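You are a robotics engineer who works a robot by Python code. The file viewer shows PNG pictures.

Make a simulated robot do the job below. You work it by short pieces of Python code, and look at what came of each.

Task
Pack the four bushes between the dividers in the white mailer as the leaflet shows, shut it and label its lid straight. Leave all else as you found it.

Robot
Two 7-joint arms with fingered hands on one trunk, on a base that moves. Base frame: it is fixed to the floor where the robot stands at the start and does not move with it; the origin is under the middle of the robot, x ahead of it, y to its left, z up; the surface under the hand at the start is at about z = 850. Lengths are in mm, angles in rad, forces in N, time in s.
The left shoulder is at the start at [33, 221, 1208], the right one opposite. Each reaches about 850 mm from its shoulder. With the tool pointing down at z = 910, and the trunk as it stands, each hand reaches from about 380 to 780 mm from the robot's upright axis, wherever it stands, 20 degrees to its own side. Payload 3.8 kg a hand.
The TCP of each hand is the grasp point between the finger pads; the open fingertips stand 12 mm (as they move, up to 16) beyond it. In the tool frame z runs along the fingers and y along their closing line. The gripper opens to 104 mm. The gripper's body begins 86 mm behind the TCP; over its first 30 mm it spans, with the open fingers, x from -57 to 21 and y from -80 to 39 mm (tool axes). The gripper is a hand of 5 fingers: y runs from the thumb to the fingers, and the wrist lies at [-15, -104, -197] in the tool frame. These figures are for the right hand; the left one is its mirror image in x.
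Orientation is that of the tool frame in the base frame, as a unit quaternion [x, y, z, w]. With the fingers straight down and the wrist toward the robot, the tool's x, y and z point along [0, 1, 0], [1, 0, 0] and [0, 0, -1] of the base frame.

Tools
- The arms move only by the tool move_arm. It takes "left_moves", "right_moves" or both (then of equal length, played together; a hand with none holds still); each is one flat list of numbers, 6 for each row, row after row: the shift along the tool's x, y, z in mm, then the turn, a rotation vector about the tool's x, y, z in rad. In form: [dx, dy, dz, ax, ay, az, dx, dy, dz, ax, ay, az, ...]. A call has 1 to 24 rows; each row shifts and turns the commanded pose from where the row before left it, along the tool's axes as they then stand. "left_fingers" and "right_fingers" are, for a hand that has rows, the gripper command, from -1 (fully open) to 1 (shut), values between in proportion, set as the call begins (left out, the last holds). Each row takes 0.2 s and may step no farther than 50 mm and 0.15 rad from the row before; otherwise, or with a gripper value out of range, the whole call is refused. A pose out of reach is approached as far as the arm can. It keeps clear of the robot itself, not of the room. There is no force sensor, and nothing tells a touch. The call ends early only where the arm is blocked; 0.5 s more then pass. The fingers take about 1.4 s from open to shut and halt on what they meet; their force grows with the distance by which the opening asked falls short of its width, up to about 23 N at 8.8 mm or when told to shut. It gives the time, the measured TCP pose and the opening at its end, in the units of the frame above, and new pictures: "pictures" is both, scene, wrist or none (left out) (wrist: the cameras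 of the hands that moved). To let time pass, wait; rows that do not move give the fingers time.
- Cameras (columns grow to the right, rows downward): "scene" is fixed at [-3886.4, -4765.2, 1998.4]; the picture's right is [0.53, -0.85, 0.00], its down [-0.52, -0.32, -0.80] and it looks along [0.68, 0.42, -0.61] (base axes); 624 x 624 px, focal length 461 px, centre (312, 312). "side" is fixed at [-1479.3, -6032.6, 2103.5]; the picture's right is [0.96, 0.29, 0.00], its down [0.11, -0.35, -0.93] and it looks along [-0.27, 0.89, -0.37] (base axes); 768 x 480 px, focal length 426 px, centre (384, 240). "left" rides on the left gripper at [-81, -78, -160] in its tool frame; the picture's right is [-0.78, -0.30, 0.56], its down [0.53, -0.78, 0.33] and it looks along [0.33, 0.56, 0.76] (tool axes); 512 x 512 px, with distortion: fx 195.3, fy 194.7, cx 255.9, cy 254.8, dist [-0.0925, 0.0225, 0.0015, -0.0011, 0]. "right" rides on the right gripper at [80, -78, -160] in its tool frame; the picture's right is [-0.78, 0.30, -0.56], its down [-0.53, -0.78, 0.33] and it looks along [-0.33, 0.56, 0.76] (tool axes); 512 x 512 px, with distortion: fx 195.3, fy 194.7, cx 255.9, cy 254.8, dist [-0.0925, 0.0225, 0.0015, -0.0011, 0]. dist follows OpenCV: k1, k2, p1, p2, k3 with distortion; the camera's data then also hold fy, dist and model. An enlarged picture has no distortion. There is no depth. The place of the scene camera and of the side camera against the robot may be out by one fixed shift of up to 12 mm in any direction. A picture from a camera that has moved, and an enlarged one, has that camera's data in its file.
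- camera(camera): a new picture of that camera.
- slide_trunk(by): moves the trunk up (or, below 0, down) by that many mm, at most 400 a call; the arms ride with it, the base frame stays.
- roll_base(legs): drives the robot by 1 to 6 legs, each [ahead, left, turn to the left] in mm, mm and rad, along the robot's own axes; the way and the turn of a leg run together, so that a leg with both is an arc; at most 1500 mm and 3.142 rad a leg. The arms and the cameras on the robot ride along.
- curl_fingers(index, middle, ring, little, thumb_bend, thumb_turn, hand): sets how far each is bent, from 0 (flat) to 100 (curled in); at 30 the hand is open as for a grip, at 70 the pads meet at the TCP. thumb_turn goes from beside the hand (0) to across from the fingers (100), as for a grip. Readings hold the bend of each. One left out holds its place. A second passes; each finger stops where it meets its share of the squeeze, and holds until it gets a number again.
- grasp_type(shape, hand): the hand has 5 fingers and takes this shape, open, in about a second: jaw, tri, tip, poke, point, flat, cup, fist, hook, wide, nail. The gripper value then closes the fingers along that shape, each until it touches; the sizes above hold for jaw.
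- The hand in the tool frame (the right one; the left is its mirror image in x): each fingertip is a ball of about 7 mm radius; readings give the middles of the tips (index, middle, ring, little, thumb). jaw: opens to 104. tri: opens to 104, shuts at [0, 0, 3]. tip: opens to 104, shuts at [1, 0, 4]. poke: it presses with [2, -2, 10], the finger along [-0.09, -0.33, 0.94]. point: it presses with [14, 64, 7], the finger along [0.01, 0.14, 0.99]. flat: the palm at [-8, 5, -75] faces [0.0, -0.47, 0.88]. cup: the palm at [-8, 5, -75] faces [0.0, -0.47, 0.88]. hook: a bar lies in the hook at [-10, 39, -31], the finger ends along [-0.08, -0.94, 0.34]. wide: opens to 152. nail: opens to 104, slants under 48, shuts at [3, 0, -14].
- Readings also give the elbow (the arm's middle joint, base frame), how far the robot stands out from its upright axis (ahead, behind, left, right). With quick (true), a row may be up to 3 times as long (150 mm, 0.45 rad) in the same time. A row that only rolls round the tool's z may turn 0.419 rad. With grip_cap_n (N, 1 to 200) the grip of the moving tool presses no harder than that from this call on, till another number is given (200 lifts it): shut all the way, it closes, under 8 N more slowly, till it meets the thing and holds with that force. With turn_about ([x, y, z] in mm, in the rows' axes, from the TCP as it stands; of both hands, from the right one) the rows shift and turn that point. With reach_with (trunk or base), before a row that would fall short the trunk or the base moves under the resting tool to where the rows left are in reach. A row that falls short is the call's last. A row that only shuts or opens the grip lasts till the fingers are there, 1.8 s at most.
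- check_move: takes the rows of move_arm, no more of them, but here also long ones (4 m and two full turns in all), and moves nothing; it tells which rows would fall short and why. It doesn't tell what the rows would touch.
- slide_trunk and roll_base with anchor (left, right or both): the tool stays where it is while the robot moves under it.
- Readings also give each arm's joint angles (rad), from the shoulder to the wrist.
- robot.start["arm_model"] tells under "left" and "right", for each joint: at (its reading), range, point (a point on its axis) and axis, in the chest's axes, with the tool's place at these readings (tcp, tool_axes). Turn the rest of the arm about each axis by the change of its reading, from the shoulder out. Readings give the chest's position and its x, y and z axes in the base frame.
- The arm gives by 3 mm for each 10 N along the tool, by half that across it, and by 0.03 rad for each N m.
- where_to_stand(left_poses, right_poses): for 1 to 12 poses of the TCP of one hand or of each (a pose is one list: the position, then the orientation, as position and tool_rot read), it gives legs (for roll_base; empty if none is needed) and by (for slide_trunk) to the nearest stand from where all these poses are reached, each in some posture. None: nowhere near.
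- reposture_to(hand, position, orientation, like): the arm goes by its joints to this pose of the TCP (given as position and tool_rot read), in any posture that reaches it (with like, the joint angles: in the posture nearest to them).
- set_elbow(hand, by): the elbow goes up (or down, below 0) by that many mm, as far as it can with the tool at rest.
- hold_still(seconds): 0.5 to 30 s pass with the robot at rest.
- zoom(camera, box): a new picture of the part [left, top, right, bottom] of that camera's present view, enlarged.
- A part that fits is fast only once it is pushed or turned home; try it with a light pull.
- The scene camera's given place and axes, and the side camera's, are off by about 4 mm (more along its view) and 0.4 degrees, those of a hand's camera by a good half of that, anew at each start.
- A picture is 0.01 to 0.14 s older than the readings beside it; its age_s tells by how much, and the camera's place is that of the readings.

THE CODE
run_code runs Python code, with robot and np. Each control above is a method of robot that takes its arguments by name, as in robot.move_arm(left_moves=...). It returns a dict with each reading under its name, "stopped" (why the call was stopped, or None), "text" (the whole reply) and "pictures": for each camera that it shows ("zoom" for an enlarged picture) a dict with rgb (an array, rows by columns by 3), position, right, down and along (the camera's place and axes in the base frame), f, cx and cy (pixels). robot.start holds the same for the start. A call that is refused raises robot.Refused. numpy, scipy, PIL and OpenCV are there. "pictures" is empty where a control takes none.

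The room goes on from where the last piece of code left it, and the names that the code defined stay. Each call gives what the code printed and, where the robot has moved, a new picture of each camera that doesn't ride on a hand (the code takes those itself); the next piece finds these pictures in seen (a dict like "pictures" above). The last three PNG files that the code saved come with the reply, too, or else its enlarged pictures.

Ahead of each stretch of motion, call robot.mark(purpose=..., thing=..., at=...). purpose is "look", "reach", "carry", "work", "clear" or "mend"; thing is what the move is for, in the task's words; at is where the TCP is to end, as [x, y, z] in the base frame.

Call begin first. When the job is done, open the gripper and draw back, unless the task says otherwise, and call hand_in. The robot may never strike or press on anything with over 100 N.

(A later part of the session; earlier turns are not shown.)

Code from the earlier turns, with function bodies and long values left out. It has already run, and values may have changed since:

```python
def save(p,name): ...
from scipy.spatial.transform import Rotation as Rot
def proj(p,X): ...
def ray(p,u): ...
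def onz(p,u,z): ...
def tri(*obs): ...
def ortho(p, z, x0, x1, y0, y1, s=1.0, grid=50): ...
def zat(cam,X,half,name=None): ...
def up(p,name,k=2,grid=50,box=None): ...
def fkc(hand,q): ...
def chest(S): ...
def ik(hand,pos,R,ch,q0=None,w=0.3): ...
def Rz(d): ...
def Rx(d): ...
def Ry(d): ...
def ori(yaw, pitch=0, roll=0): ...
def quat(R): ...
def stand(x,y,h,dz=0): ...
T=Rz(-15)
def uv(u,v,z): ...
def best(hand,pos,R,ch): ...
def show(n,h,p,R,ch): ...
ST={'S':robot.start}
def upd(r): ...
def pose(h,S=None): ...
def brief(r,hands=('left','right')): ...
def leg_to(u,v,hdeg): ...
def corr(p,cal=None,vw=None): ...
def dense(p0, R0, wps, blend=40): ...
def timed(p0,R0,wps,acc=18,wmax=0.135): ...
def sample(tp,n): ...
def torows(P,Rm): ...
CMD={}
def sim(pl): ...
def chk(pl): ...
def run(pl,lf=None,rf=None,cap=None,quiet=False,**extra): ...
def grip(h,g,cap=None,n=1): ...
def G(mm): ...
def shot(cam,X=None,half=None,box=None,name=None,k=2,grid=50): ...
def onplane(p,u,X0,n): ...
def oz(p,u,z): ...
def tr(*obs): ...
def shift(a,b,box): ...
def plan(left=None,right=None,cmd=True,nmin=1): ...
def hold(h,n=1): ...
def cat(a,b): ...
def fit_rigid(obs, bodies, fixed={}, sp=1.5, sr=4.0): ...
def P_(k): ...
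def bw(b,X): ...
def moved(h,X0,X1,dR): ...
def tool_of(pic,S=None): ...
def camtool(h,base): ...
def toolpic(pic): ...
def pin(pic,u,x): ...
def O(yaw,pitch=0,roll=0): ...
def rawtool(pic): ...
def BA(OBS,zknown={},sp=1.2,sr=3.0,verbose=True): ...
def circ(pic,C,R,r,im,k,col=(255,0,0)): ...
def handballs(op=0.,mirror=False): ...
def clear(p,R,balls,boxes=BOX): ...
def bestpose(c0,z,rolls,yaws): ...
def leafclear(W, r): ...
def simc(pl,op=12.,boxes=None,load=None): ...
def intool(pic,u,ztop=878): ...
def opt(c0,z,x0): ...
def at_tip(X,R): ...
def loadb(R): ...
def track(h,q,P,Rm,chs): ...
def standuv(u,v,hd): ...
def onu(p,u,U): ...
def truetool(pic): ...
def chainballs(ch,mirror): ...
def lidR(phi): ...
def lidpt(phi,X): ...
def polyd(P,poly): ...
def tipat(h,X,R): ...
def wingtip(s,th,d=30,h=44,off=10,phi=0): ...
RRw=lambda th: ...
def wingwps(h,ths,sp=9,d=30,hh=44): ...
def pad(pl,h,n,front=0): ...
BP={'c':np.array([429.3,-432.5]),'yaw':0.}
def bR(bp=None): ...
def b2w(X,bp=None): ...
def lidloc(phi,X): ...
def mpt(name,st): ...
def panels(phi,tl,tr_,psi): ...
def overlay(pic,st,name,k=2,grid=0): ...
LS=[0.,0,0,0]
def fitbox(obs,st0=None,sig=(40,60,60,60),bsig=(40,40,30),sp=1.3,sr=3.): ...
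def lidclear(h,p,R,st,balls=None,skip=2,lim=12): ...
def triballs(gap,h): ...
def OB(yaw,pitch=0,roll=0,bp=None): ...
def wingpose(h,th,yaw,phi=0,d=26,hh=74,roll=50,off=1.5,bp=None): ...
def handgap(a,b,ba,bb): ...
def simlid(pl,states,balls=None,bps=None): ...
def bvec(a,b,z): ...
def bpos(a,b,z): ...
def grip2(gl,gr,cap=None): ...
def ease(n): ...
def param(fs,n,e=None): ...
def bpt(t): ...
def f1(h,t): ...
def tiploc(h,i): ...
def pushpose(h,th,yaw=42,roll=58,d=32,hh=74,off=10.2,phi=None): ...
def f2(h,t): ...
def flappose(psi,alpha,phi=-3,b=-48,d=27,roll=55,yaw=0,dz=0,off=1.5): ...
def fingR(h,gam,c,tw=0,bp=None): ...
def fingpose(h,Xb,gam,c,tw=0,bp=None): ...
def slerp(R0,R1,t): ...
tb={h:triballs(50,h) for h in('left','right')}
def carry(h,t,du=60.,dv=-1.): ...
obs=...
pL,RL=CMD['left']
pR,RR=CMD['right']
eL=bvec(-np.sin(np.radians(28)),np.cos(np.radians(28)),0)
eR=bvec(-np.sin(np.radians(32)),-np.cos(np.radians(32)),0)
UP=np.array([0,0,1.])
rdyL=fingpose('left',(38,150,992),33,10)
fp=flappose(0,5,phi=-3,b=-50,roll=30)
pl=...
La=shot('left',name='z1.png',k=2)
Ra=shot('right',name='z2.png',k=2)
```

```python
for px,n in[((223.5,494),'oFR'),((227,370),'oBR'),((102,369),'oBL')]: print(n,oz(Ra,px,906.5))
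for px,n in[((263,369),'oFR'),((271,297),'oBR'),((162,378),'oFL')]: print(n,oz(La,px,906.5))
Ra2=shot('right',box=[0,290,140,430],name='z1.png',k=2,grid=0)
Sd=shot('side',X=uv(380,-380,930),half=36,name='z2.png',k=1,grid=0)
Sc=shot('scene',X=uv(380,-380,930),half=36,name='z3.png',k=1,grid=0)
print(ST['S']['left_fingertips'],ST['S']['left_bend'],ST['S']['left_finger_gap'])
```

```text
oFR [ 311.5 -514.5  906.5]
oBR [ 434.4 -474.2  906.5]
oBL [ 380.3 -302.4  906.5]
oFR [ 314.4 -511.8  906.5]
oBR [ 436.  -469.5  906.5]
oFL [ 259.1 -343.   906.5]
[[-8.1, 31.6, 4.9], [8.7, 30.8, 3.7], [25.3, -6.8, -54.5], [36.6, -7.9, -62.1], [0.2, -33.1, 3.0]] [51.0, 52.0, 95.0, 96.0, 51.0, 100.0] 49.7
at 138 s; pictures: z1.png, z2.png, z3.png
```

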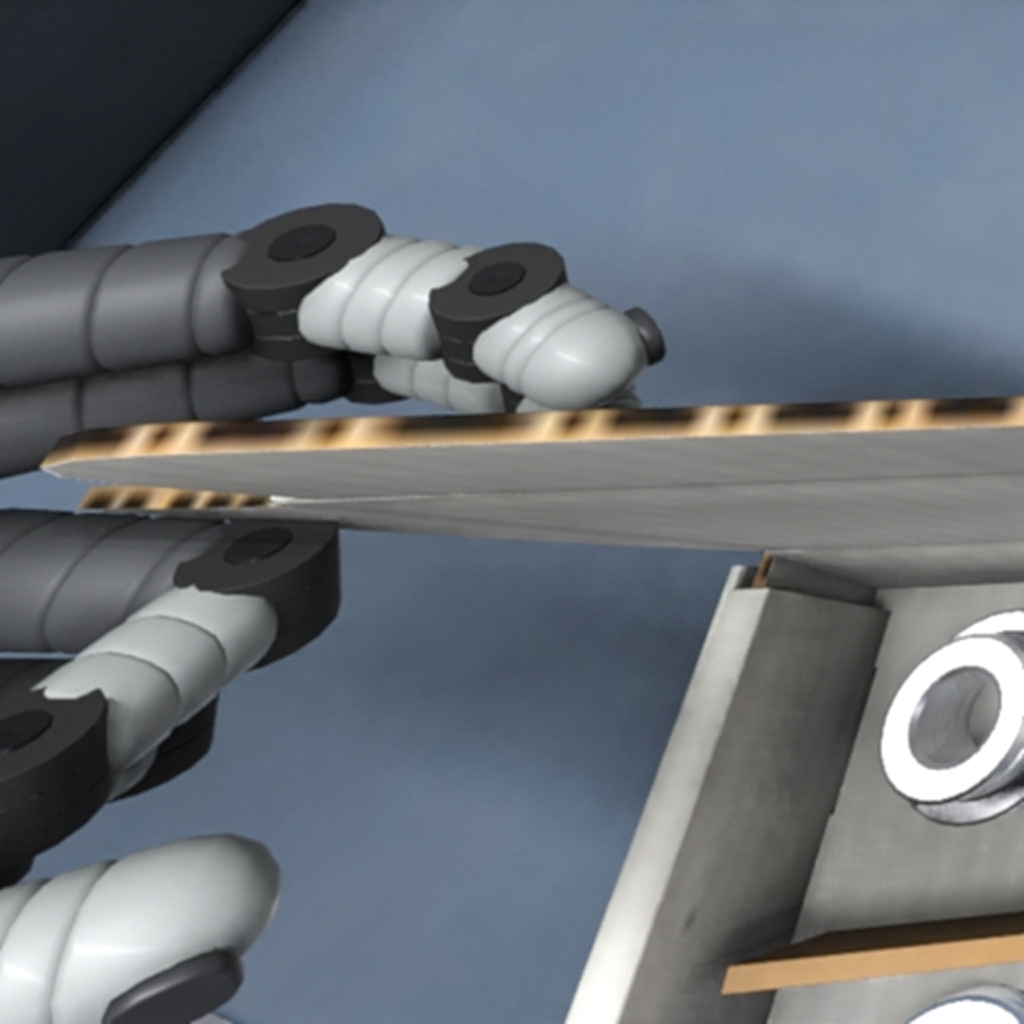

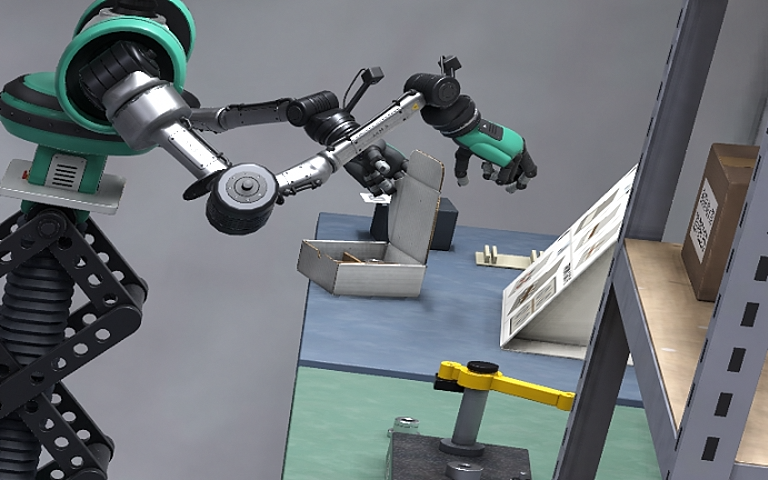

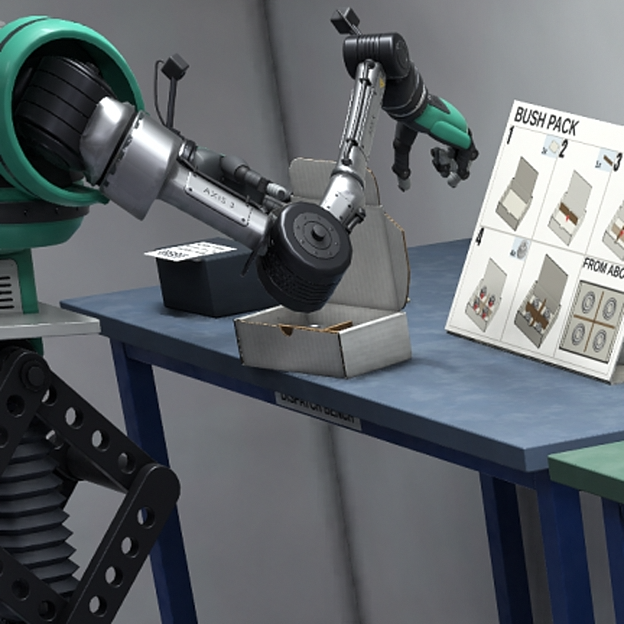

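```python
BP.update(c=np.array([347.,-408.]),yaw=18.); LS[:]=[-2,26,30,0]
obs=[(Ra,(223.5,494),'oFR'),(Ra,(227,370),'oBR'),(Ra,(101,368),'oBL'),(Ra,(208,354.5),('lid',-78,124)),(Ra,(37.5,358),('lid',78,124)),(Ra,(253,373),('wR',43,102)),(Ra,(11,359),('wL',43,102)),
     (La,(263,369),'oFR'),(La,(271,297),'oBR'),(La,(162,378),'oFL'),(La,(327,310),('wR',43,102))]
fitbox(obs)
overlay(La,LS,'z1.png',grid=0); overlay(Ra,LS,'z2.png',grid=0)
p,R=pose('left'); b=tb['left']; W=b[:,:3]@(T.T@R).T+T.T@p
o,e1,e2,nn,poly=panels(*LS)['wL']; D=W-o
for nm,ii in(('idx',0),('thb',15),('mid',30),('ring',45),('lit',60)): print(nm,[(int(D[i]@e1),int(D[i]@e2),int(D[i]@nn)) for i in(ii,ii+4,ii+9,ii+14)])
```

```text
res [0.8 0.9 2.  2.1 0.6 0.3 0.3 0.3 0.6 0.6 1. ]
box [ 346.4 -408.1   18.4] phi,wL,wR,flap [-1.3 -4.3 18.4 -0. ] [[0.4, 0.3, -1.1, -0.9, 0.8, -0.4], [0.0, 0.0, 1.3, 1.3, -0.0, 0.6]]
idx [(-19, 110, 19), (-5, 109, 25), (17, 110, 31), (54, 124, 16)]
thb [(-27, 134, -39), (-10, 144, -50), (23, 153, -55), (71, 162, -56)]
mid [(-17, 95, 11), (-5, 91, 20), (14, 89, 27), (55, 107, 9)]
ring [(30, 111, -33), (15, 104, -27), (16, 89, -4), (61, 93, -1)]
lit [(40, 103, -42), (26, 94, -34), (31, 81, -17), (67, 82, -16)]
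at 138 s; pictures: z1.png, z2.png
```

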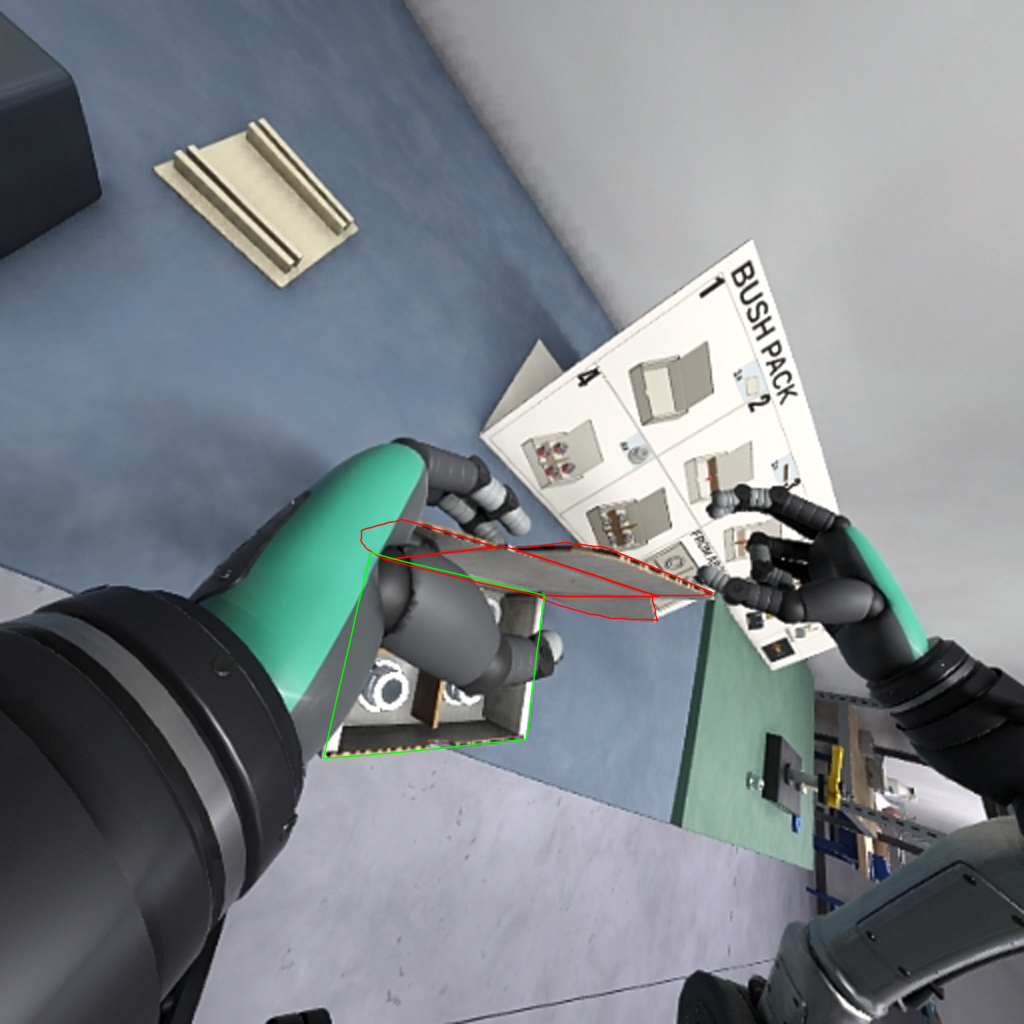

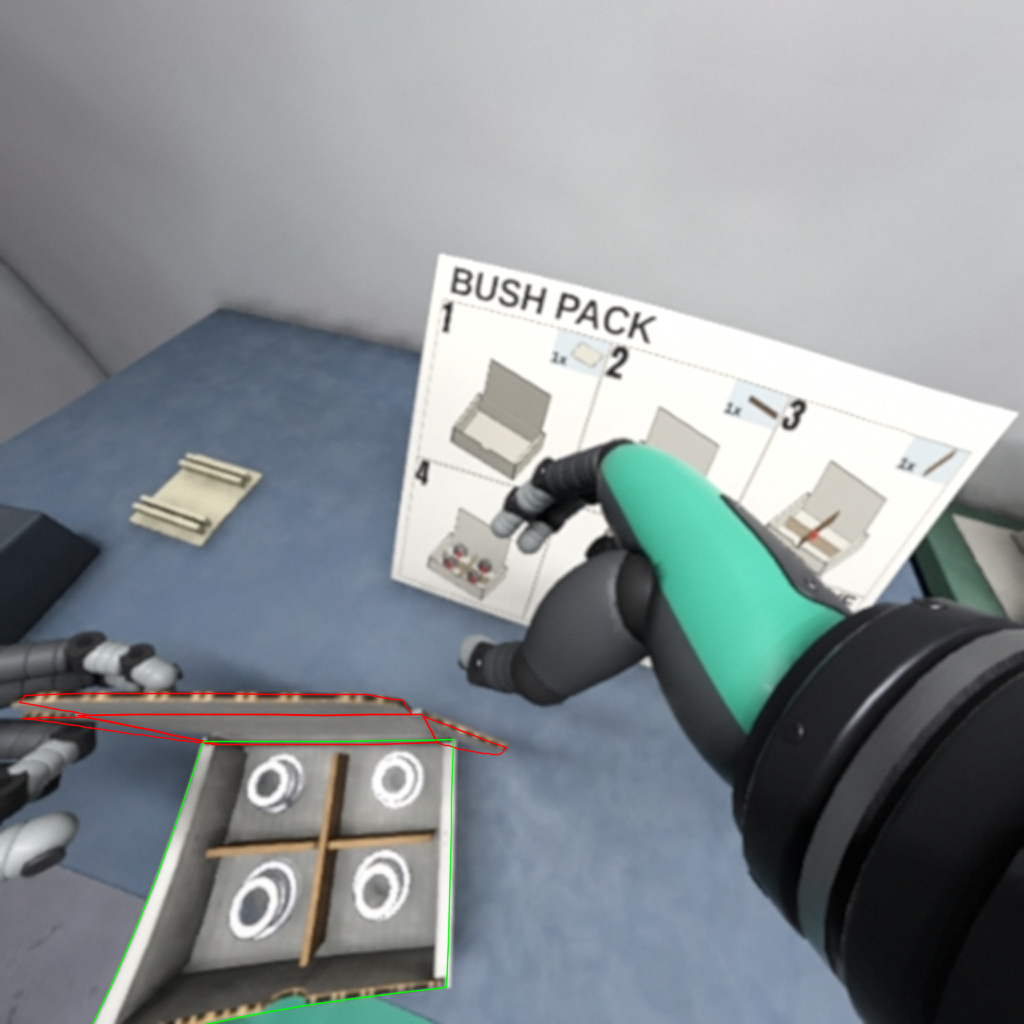

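```python
fp=flappose(0,5,phi=-1.3,b=-50,roll=30); pR,RR=CMD['right']
pl=plan(right=[(pR+bvec(-12,-4,30),slerp(RR,fp[1],.3),22),(fp[0]+bvec(6,-10,32),slerp(RR,fp[1],.9),28),(fp[0],fp[1],16)])
for p,R in zip(*pl['right']): print((bR().T@(T.T@p-np.r_[BP['c'],0])).round(0),lidclear('right',p,R,LS,tb['right']),handgap(CMD['left'],(p,R),tb['left'],tb['right']))
sim(pl)
```

```text
[ 115. -117. 1061.] {} 150.0
[ 111. -118. 1070.] {} 154.7
[ 102. -114. 1086.] {} 154.0
[  90.  -94. 1092.] {} 135.7
[  79.  -72. 1090.] {} 114.8
[  72.  -60. 1083.] {} 101.5
[  69.  -55. 1070.] {} 93.2
[  67.  -52. 1061.] {} 89.1
right rows 7 ik err 0.0 margin 0.58 j 6 elbow low [ 141. -749. 1031.] end [ 141. -749. 1031.] [ 0.84  0.47 -0.5   1.86  0.98 -1.37  0.63]
at 138 s; pictures: none, as the robot has not moved
```

```python
robot.mark(purpose='mend',thing='white mailer',at=fp[0].round(0).tolist())
run(pl,quiet=True)
La=shot('left',box=[230,200,410,380],name='z1.png',k=2,grid=0); Ra=shot('right',name='z2.png',k=2); overlay(Ra,LS,'z2.png')
```

```text
right rows 7 err uvz [ 0.8 -0.2 -0.6] rot err deg [ 0.09 -0.27 -0.08]
at 140 s; pictures: scene, side, z1.png, z2.png
```

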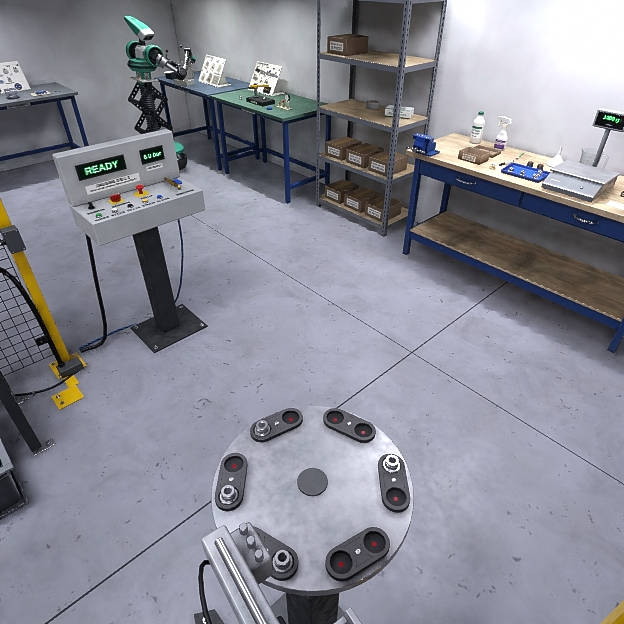

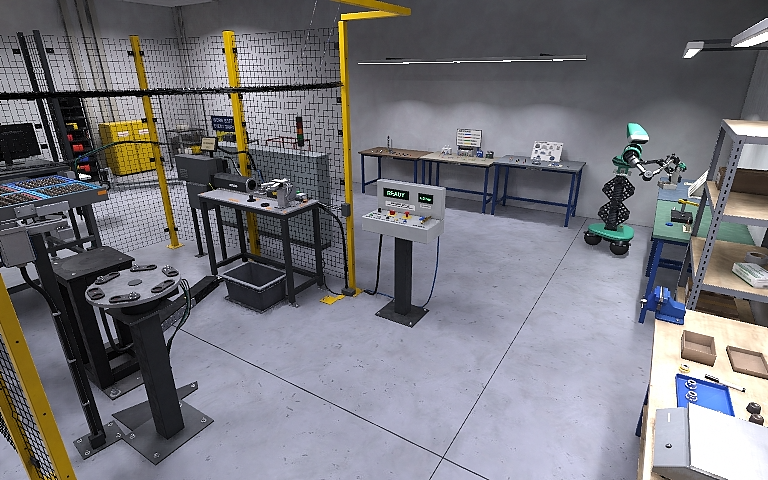

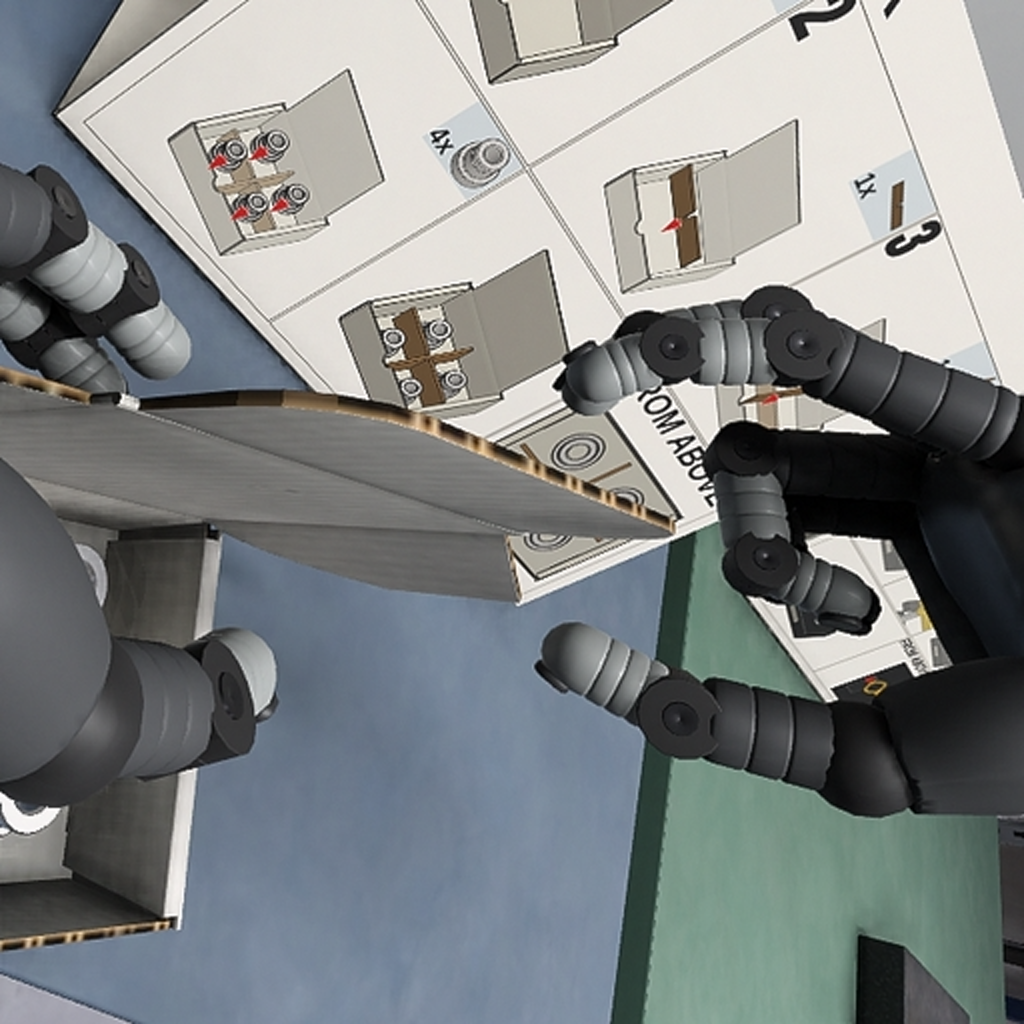

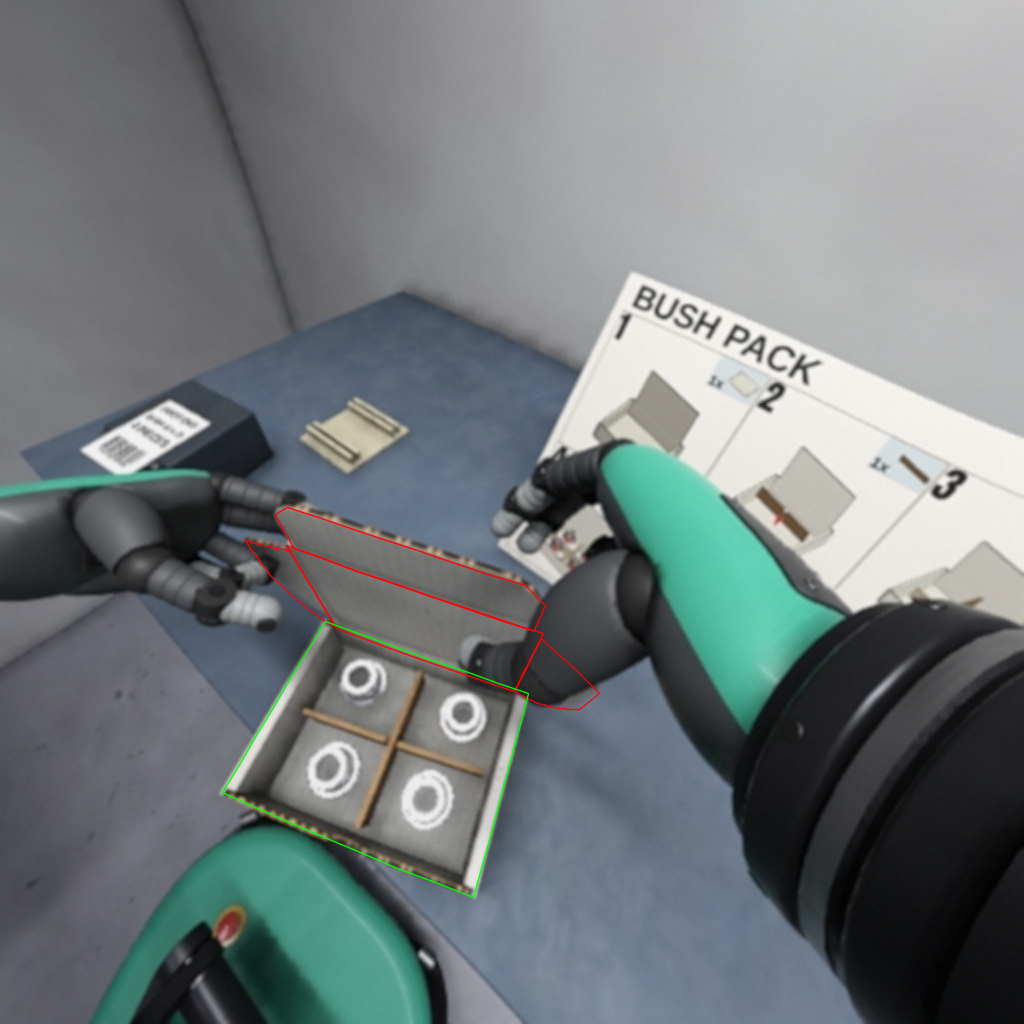

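```python
robot.mark(purpose='mend',thing='white mailer',at=fp[0].round(0).tolist())
grip('right',1,18)
print(ST['S']['right_fingertips'],ST['S']['right_finger_gap'])
def lidframe(phi,bp): return T@b2w(lidloc(phi,[0,0,0]),bp),T@bR(bp)@lidR(phi)
BP0={'c':BP['c'].copy(),'yaw':BP['yaw']}; BP1={'c':np.array([429.,-431.]),'yaw':0.}; ph0=LS[0]
def bpi(t): return {'c':BP0['c']*(1-t)+BP1['c']*t,'yaw':BP0['yaw']*(1-t)+BP1['yaw']*t}
o0,F0=lidframe(ph0,BP0); REL={h:(F0.T@(CMD[h][0]-o0),F0.T@CMD[h][1]) for h in('left','right')}
def carry2(h,t):
    o,F_=lidframe(ph0+(-7-ph0)*min(1,t/.25),bpi(t)); return o+F_@REL[h][0]+UP*2*np.sin(np.pi*t)**.5 if 0<t<1 else o+F_@REL[h][0],F_@REL[h][1]
pl=param({h:(lambda t,h=h:carry2(h,t)) for h in('left','right')},11)
sim(pl)
robot.mark(purpose='mend',thing='white mailer',at=pl['right'][0][-1].round(0).tolist())
run(pl,quiet=True)
BP.update(c=BP1['c'].copy(),yaw=0.); LS[0]=-7
La=shot('left'); Ra=shot('right'); overlay(La,LS,'z1.png',grid=50); overlay(Ra,LS,'z2.png',grid=50)
```

```text
right gap 0.1 bend [69.0, 71.0, 95.0, 96.0, 69.0, 100.0] tips [[8.6, 3.2, 4.0], [-8.8, 4.1, 3.7], [-26.1, -7.5, -55.8], [-36.5, -8.0, -62.8], [-0.1, -10.5, 2.8]] None uvz [ 427.6 -436.  1060.4]
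[[8.6, 3.2, 4.0], [-8.8, 4.1, 3.7], [-26.1, -7.5, -55.8], [-36.5, -8.0, -62.8], [-0.1, -10.5, 2.8]] 0.1
left rows 11 ik err 0.0 margin 0.25 j 4 elbow low [  77.   -4. 1032.] end [ 123.  -45. 1038.] [ 0.84  0.57 -0.64  1.54  1.37 -0.97  1.42]
right rows 11 ik err 0.0 margin 0.58 j 6 elbow low [ 143. -747. 1033.] end [ 168. -736. 1058.] [ 0.98  0.42 -0.52  1.59  0.84 -1.39  0.79]
left rows 11 err uvz [-1.8 -0.7 -0.4] rot err deg [-0.13  0.25 -0.12]
right rows 11 err uvz [ 0.8 -0.4 -0.1] rot err deg [ 0.01  0.02 -0.03]
at 145 s; pictures: scene, side, z1.png, z2.png
```

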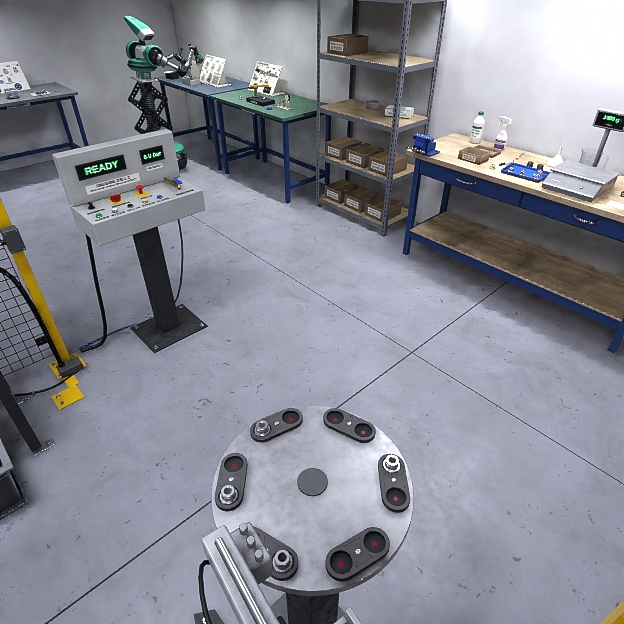

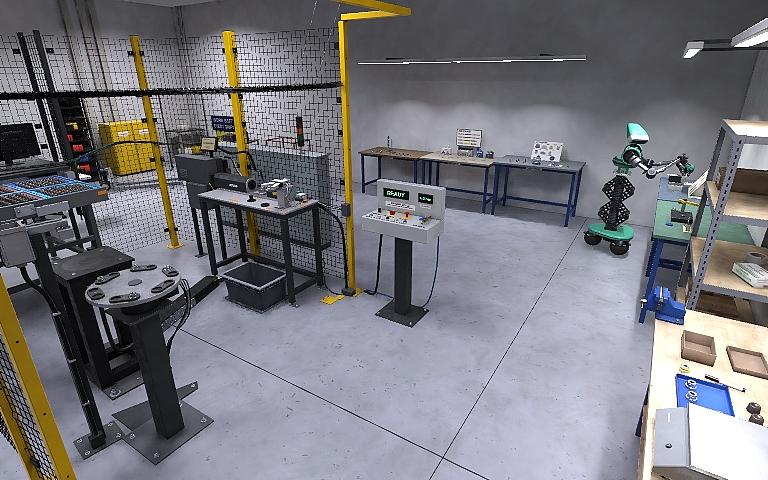

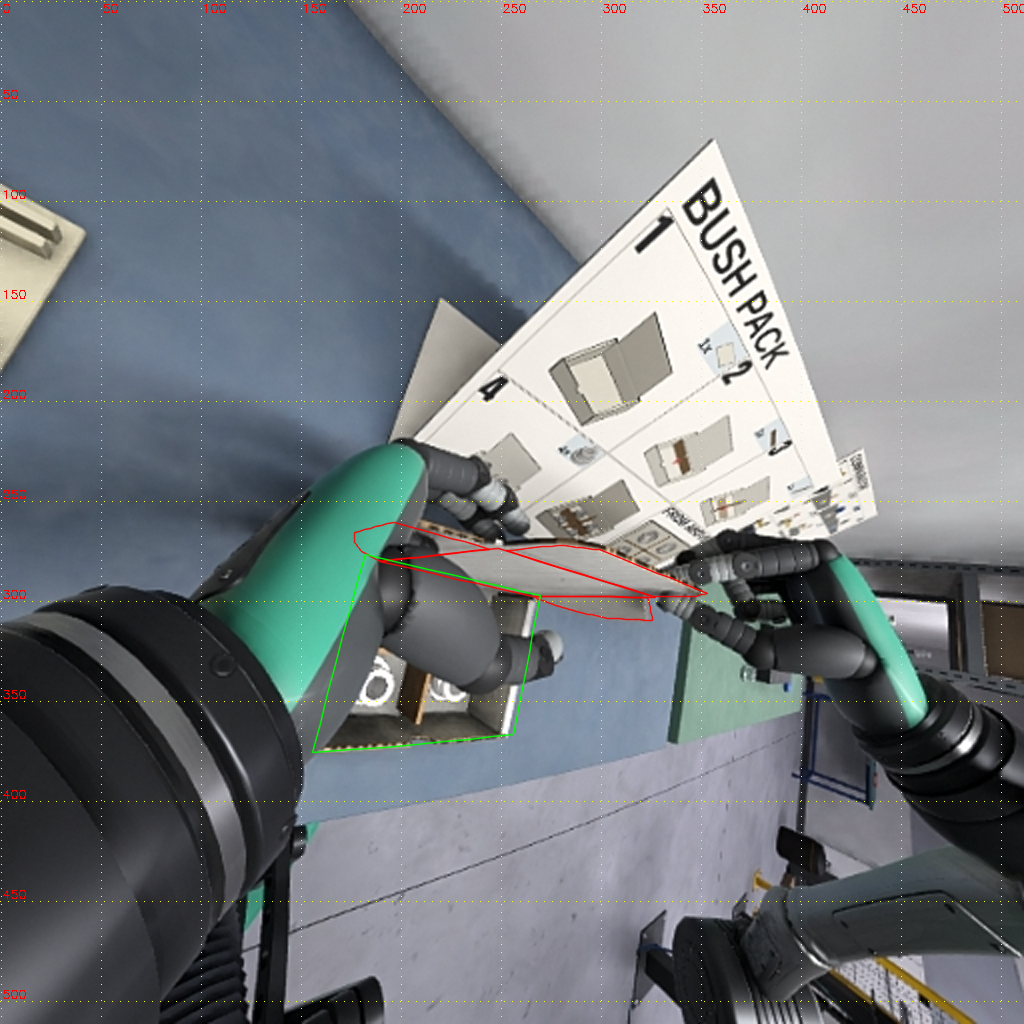

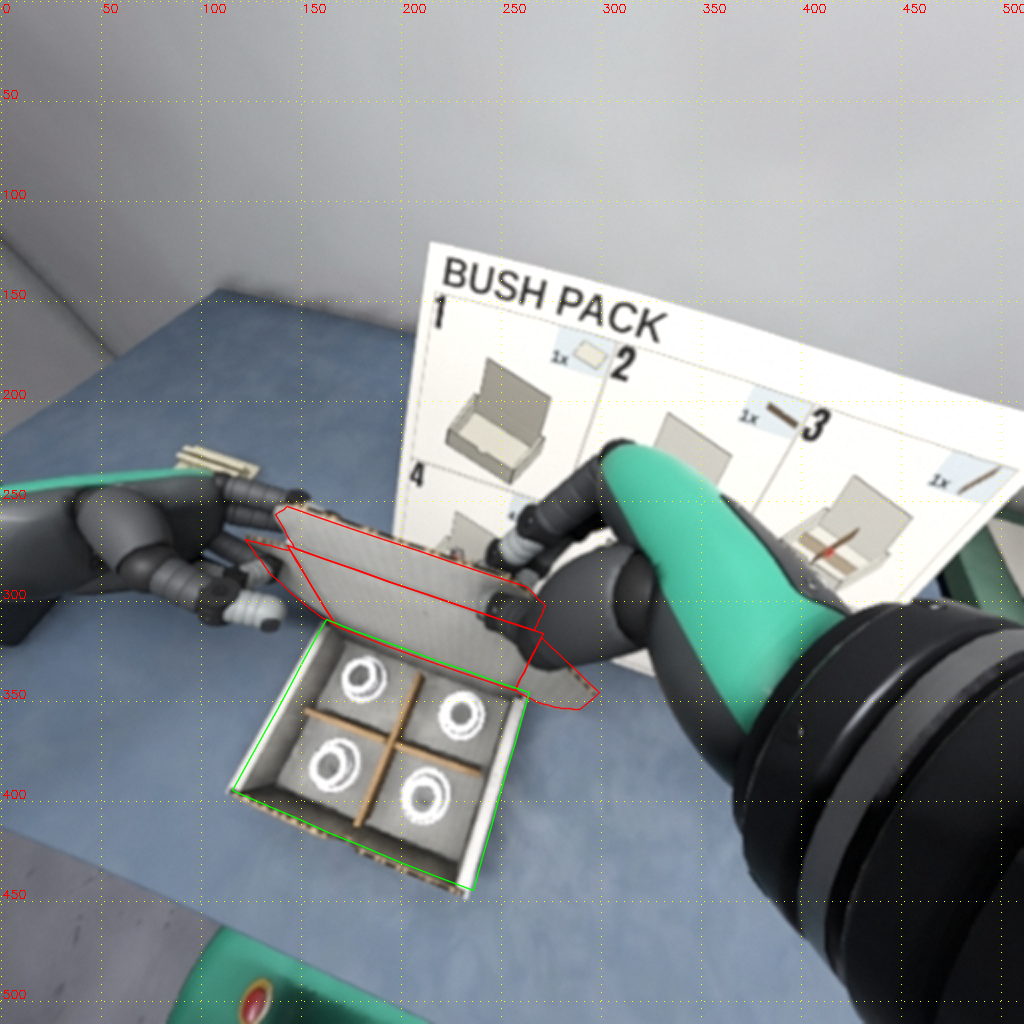

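```python
obs=[(Ra,(234,448),'oFR'),(Ra,(264,346),'oBR'),(Ra,(163,309),'oBL'),(Ra,(114,396),'oFL'),(Ra,(144,272),('lid',78,124)),(Ra,(299,347),('wR',43,102)),
     (La,(256,368),'oFR'),(La,(269,297),'oBR'),(La,(158,377),'oFL'),(La,(322,308),('wR',43,102))]
fitbox(obs,sig=(5,3,30,3))
pL,RL=CMD['left']
rdyL=fingpose('left',(68,182,994),30,10)
pl=plan(left=[(pL+bvec(-5,12,2),RL,6),(pL+bvec(-15,78,8),RL,25),(pL+bvec(-35,100,8),slerp(RL,rdyL[1],.5),25),(rdyL[0],rdyL[1],25)])
tb104=triballs(100,'left')
for p,R in zip(*pl['left']): print((bR().T@(T.T@p-np.r_[BP['c'],0])).round(0),[lidclear('left',p,R,(LS[0],w,18,0),tb104) for w in(-4,22)])
sim(pl)
```

```text
res [0.9 1.4 1.3 0.6 0.3 0.4 0.7 0.8 2.  3.7]
box [ 427.4 -431.2   -0.2] phi,wL,wR,flap [-8.2 -4.3 18.7 -0. ] [[0.1, 0.3, -0.6, -1.0, 1.0, 1.5], [0.3, -0.1, 0.4, 0.5, 0.1, -1.4]]
[  67.   59. 1030.] [{'lid': (6.5, 'ring9'), 'wL': (-8.4, 'ring12')}, {'lid': (6.5, 'ring9'), 'wL': (-8.9, 'ring9')}]
[  65.   63. 1031.] [{'lid': (11.5, 'ring9'), 'wL': (-6.1, 'ring12')}, {'lid': (11.5, 'ring9'), 'wL': (-9.0, 'ring9')}]
[  63.   68. 1032.] [{'wL': (-3.0, 'ring11')}, {'wL': (-8.8, 'ring9')}]
[  62.   74. 1032.] [{'wL': (-1.3, 'ring11')}, {'wL': (-9.3, 'ring8')}]
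[  61.   80. 1033.] [{'wL': (1.4, 'ring9')}, {'wL': (-9.6, 'ring8')}]
[  58.   99. 1035.] [{'wL': (10.3, 'ring9')}, {'wL': (5.7, 'ring9')}]
[  54.  121. 1037.] [{'wL': (5.8, 'mid0')}, {}]
[  46.  143. 1038.] [{}, {}]
[  29.  152. 1037.] [{}, {}]
[   9.  143. 1033.] [{}, {}]
[  -9.  130. 1029.] [{}, {}]
[ -18.  124. 1027.] [{}, {}]
left rows 11 ik err 0.0 margin 0.34 j 4 elbow low [  -4.   22. 1015.] end [  -4.   22. 1015.] [ 0.29  0.85 -0.36  2.17  0.81 -0.76  1.97]
at 145 s; pictures: none, as the robot has not moved
```

```python
robot.mark(purpose='clear',thing='left wing of the mailer lid',at=rdyL[0].round(0).tolist())
run(pl,lf=-1,quiet=True)
La=shot('left'); Ra=shot('right'); LS[1]=20; overlay(La,LS,'z1.png',grid=50); overlay(Ra,LS,'z2.png',grid=50)
```

```text
left rows 11 err uvz [-1.2 -1.7 -0.5] rot err deg [-0.18 -0.16 -0.02]
at 148 s; pictures: scene, side, z1.png, z2.png
```

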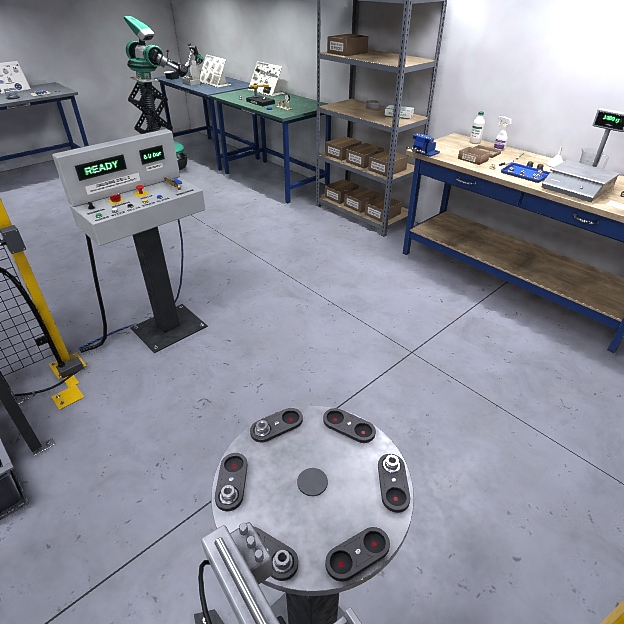

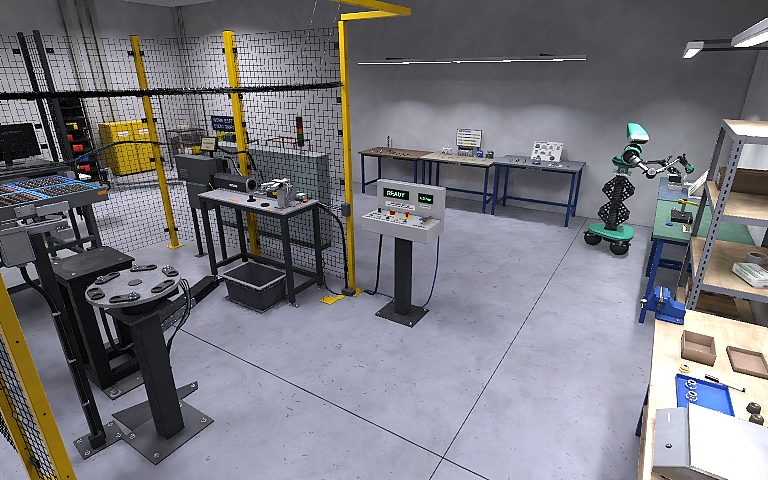

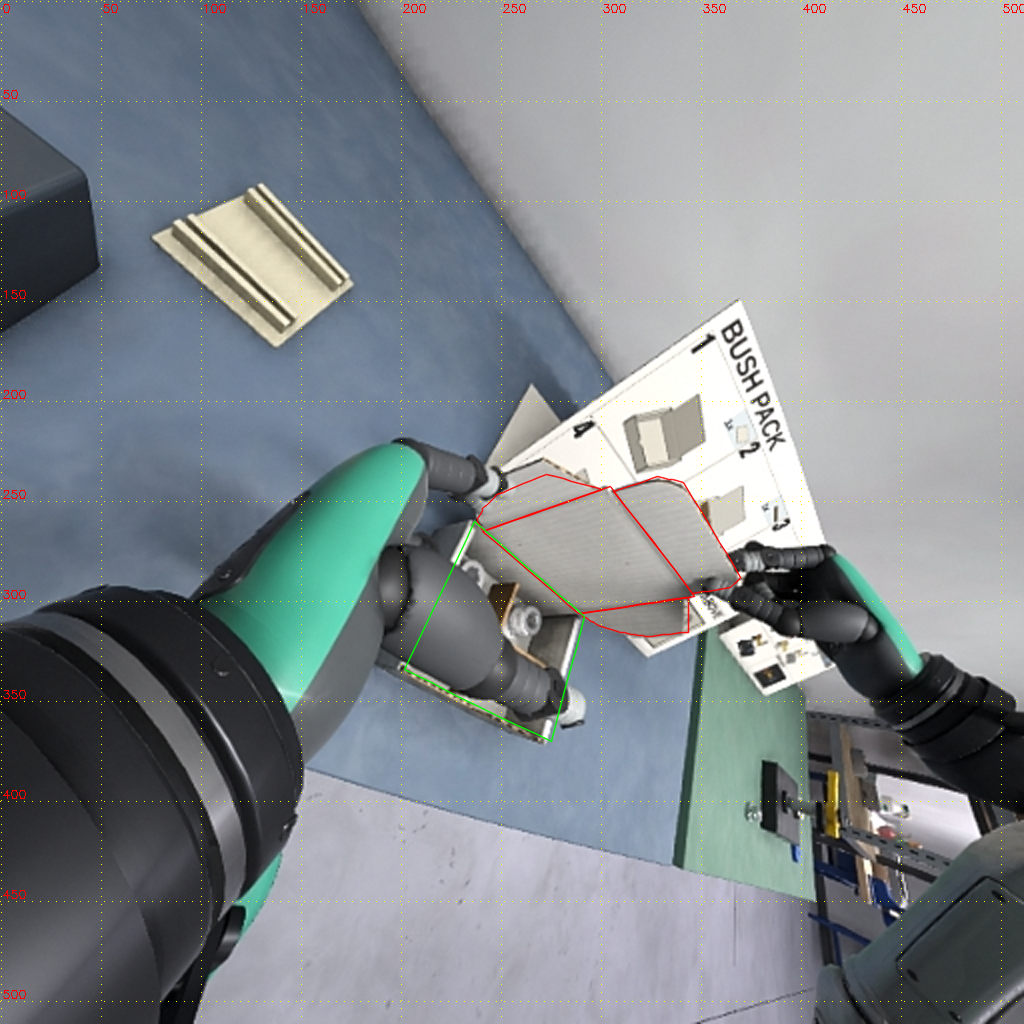

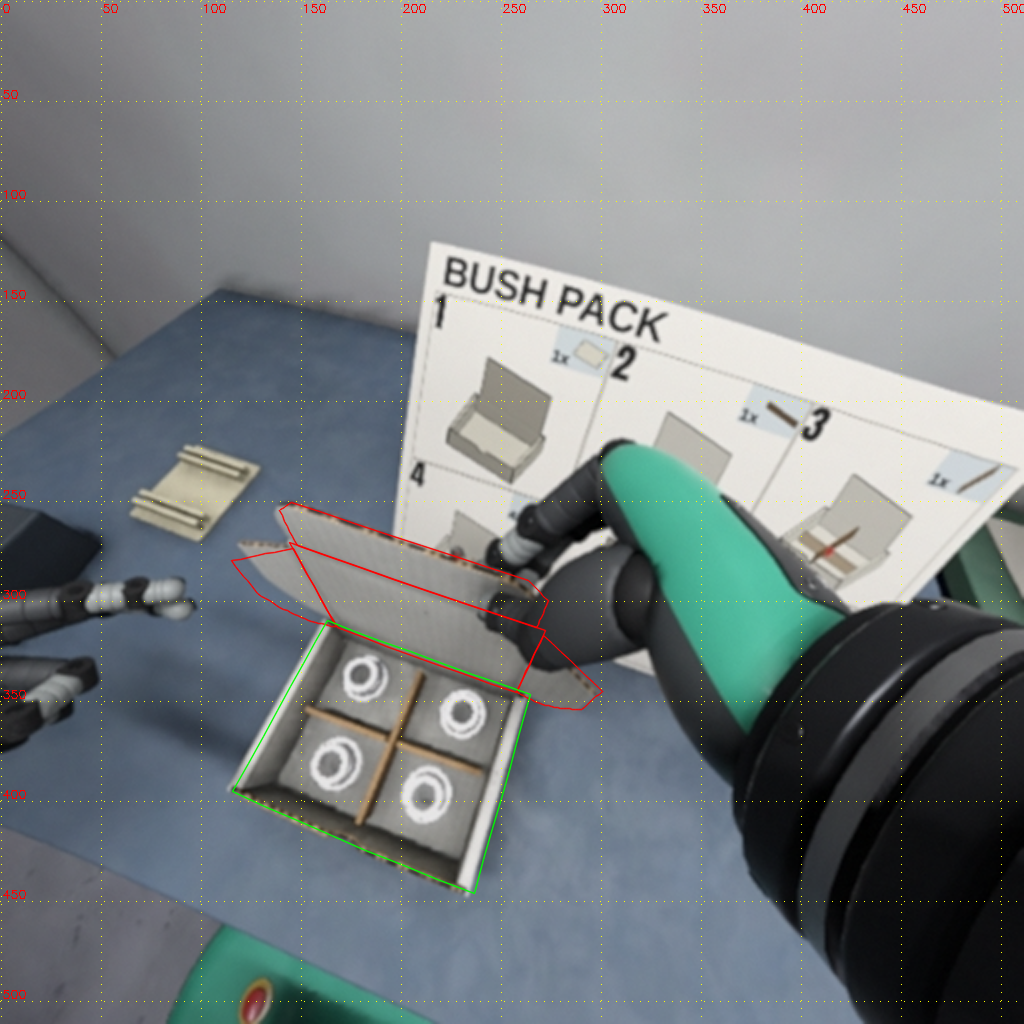

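```python
obs=[(Ra,(235,447),'oFR'),(Ra,(264,346),'oBR'),(Ra,(163,309),'oBL'),(Ra,(115,395),'oFL'),(Ra,(145,272),('lid',78,124)),(Ra,(299,347),('wR',43,102)),(Ra,(119,272),('wL',43,102)),
     (La,(274,372),'oFR'),(La,(291,307),'oBR'),(La,(235,260),'oBL'),(La,(305,244),('lid',78,124)),(La,(293,236),('wL',43,102)),(La,(344,316),('wR',43,102))]
fitbox(obs,sig=(10,30,30,3))
p,R=CMD['right']; ft=np.array(ST['S']['right_fingertips']); PIN=np.array([0,(ft[:2,1].mean()+ft[4,1])/2,3.3]); print('pinch point',PIN)
o,F_=lidframe(LS[0],BP); loc=F_.T@(p+R@PIN-o); print('pinch in lid frame',loc.round(1))
o_cr=o+F_@[0,0,124]; axis=T@bR()@np.array([0,-1.,0])
def fold(t,PS=108.):
    psi=PS*t; lead=np.interp(psi,[0,12,40,75,108],[0,9,4,-6,-14]); pre=np.interp(psi,[0,8,25,108],[0,1,2.5,2.5])
    X=o_cr+Rot.from_rotvec(axis*np.radians(psi)).apply(p+R@PIN-o_cr)-UP*pre
    Rn=Rot.from_rotvec(axis*np.radians(psi+lead)).as_matrix()@R; return X-Rn@PIN,Rn
e=np.r_[0,np.cumsum([3,5,7,8,9,9,9,9,9,9,9,8,7,5,2])]/108.
plF=param({'right':fold},len(e)-1,e); sim(plF)
b=triballs(3,'right').copy(); b[[*range(0,6),*range(15,20),*range(30,35)],3]=-50
for t,pp,RR in zip(e,*plF['right']): print(round(t*108),(T.T@pp).round(0),(T.T@(pp+RR@[-15,-104,-197])).round(0),lidclear('right',pp,RR,(LS[0],LS[1],LS[2],t*108),b),handgap(CMD['left'],(pp,RR),tb104,b))
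print(np.abs(np.array(torows(*plF['right']))).max(0).round(3))
```

```text
res [ 0.3  1.   0.5  0.4  0.9  0.6  1.2  0.9  1.6  1.8  0.4 18.   1. ]
box [ 426.7 -430.5   -0.6] phi,wL,wR,flap [-7.9  7.1 19.1 -0. ] [[-0.2, -0.4, 0.2, -0.2, 0.5, -0.4], [0.1, 0.2, -0.4, -0.4, 0.1, -0.9]]
pinch point [ 0.    -3.425  3.3  ]
pinch in lid frame [ -1.4 -49.6 151. ]
right rows 15 ik err 0.0 margin 0.5 j 4 elbow low [ -11. -681.  922.] end [  -4. -674.  923.] [ 0.19  0.17 -0.25  1.57 -0.16  0.65  0.42]
0 [ 512. -483. 1060.] [ 413. -594. 1226.] {'flap': (4.0, 'idx6')} 188.1
3 [ 510. -483. 1060.] [ 397. -594. 1217.] {'flap': (3.3, 'idx6')} 186.1
8 [ 507. -483. 1059.] [ 371. -594. 1198.] {'flap': (2.1, 'idx6')} 182.9
15 [ 503. -483. 1059.] [ 347. -593. 1173.] {'flap': (1.1, 'idx6')} 179.4
23 [ 499. -483. 1057.] [ 330. -593. 1153.] {'flap': (0.7, 'idx6')} 175.2
32 [ 495. -482. 1056.] [ 315. -593. 1129.] {'flap': (0.7, 'idx6')} 164.9
41 [ 490. -482. 1054.] [ 303. -593. 1104.] {'flap': (0.9, 'idx6')} 156.9
50 [ 487. -482. 1051.] [ 295. -593. 1080.] {'flap': (1.4, 'idx6')} 152.0
59 [ 483. -482. 1048.] [ 290. -593. 1055.] {'flap': (2.0, 'idx6')} 149.2
68 [ 481. -482. 1044.] [ 287. -593. 1030.] {'flap': (2.5, 'idx6')} 148.9
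77 [ 479. -482. 1040.] [ 288. -593. 1004.] {'flap': (3.2, 'idx6')} 151.1
86 [ 477. -482. 1036.] [ 292. -593.  977.] {'flap': (3.7, 'idx6')} 155.9
94 [ 476. -482. 1032.] [ 299. -593.  954.] {'flap': (4.3, 'idx6')} 162.1
101 [ 476. -482. 1028.] [ 306. -593.  935.] {'flap': (4.8, 'idx6')} 160.9
106 [ 476. -482. 1026.] [ 313. -593.  921.] {'flap': (5.2, 'idx6')} 160.4
108 [ 476. -482. 1025.] [ 316. -593.  916.] {'flap': (5.3, 'idx6')} 160.2
[0.393 4.709 0.582 0.143 0.002 0.083]
at 148 s; pictures: none, as the robot has not moved
```

```python
robot.mark(purpose='work',thing='front flap of the mailer lid',at=plF['right'][0][-1].round(0).tolist())
run(plF)
LS[3]=100
La=shot('left'); Ra=shot('right'); overlay(La,LS,'z1.png',grid=50); overlay(Ra,LS,'z2.png',grid=50)
Sd=shot('side',X=uv(430,-430,950),half=30,name='z3.png',k=1,grid=0)
```

```text
Traceback (most recent call last):
  File "code106", line 2, in <module>
    run(plF)
    ~~~^^^^^
  File "code17", line 63, in run
    r=upd(robot.move_arm(**kw,**extra)); LOG.append(r['text'])
          ~~~~~~~~~~~~~~^^^^^^^^^^^^^^
Refused: row 2 steps farther than a row can; nothing moved
at 148 s; pictures: scene, side
```

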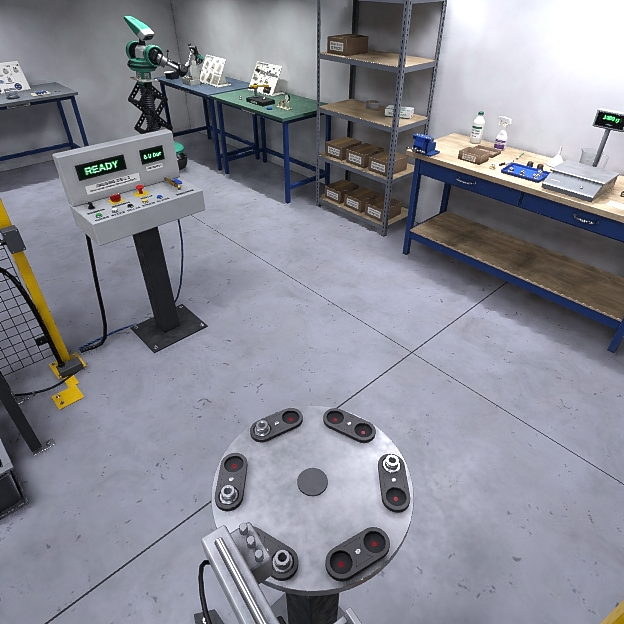

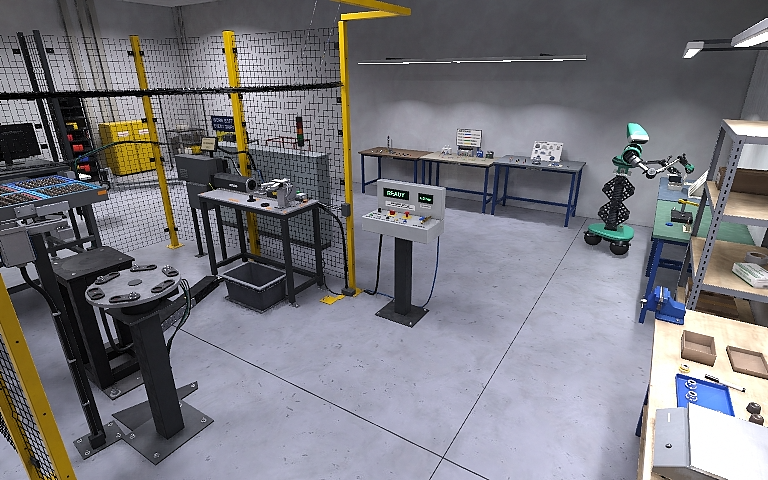

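```python
e=np.r_[0,np.cumsum([3,4.5,4.5,8,9,9,9,9,9,9,9,9,8,6,2])]/108.
plF=param({'right':fold},len(e)-1,e); print(np.linalg.norm(np.array(torows(*plF['right']))[:,3:],axis=1).round(3))
robot.mark(purpose='work',thing='front flap of the mailer lid',at=plF['right'][0][-1].round(0).tolist())
run(plF)
LS[3]=100
La=shot('left'); Ra=shot('right'); overlay(La,LS,'z1.png',grid=50); overlay(Ra,LS,'z2.png',grid=50)
Sd=shot('side',X=uv(430,-430,950),half=30,name='z3.png',k=1,grid=0)
```

```text
[0.092 0.137 0.137 0.115 0.129 0.129 0.116 0.112 0.112 0.112 0.118 0.119
 0.106 0.079 0.026]
right rows 15 err uvz [-2.6  0.9  4.2] rot err deg [ 0.33 -0.6   0.25]
t 151.2 stopped None base [-203.5, -369.1, -0.25] chest [-209.4, -370.8, 1209.2]
  right xyz [ 333.1 -587.6 1028.8] uvz [ 473.8 -481.4 1028.8] gap 0.1 elbow uv [  -8. -664.  920.] q [ 0.18  0.13 -0.21  1.58 -0.25  0.66  0.48]
at 151 s; pictures: scene, side, z1.png, z2.png, z3.png
```

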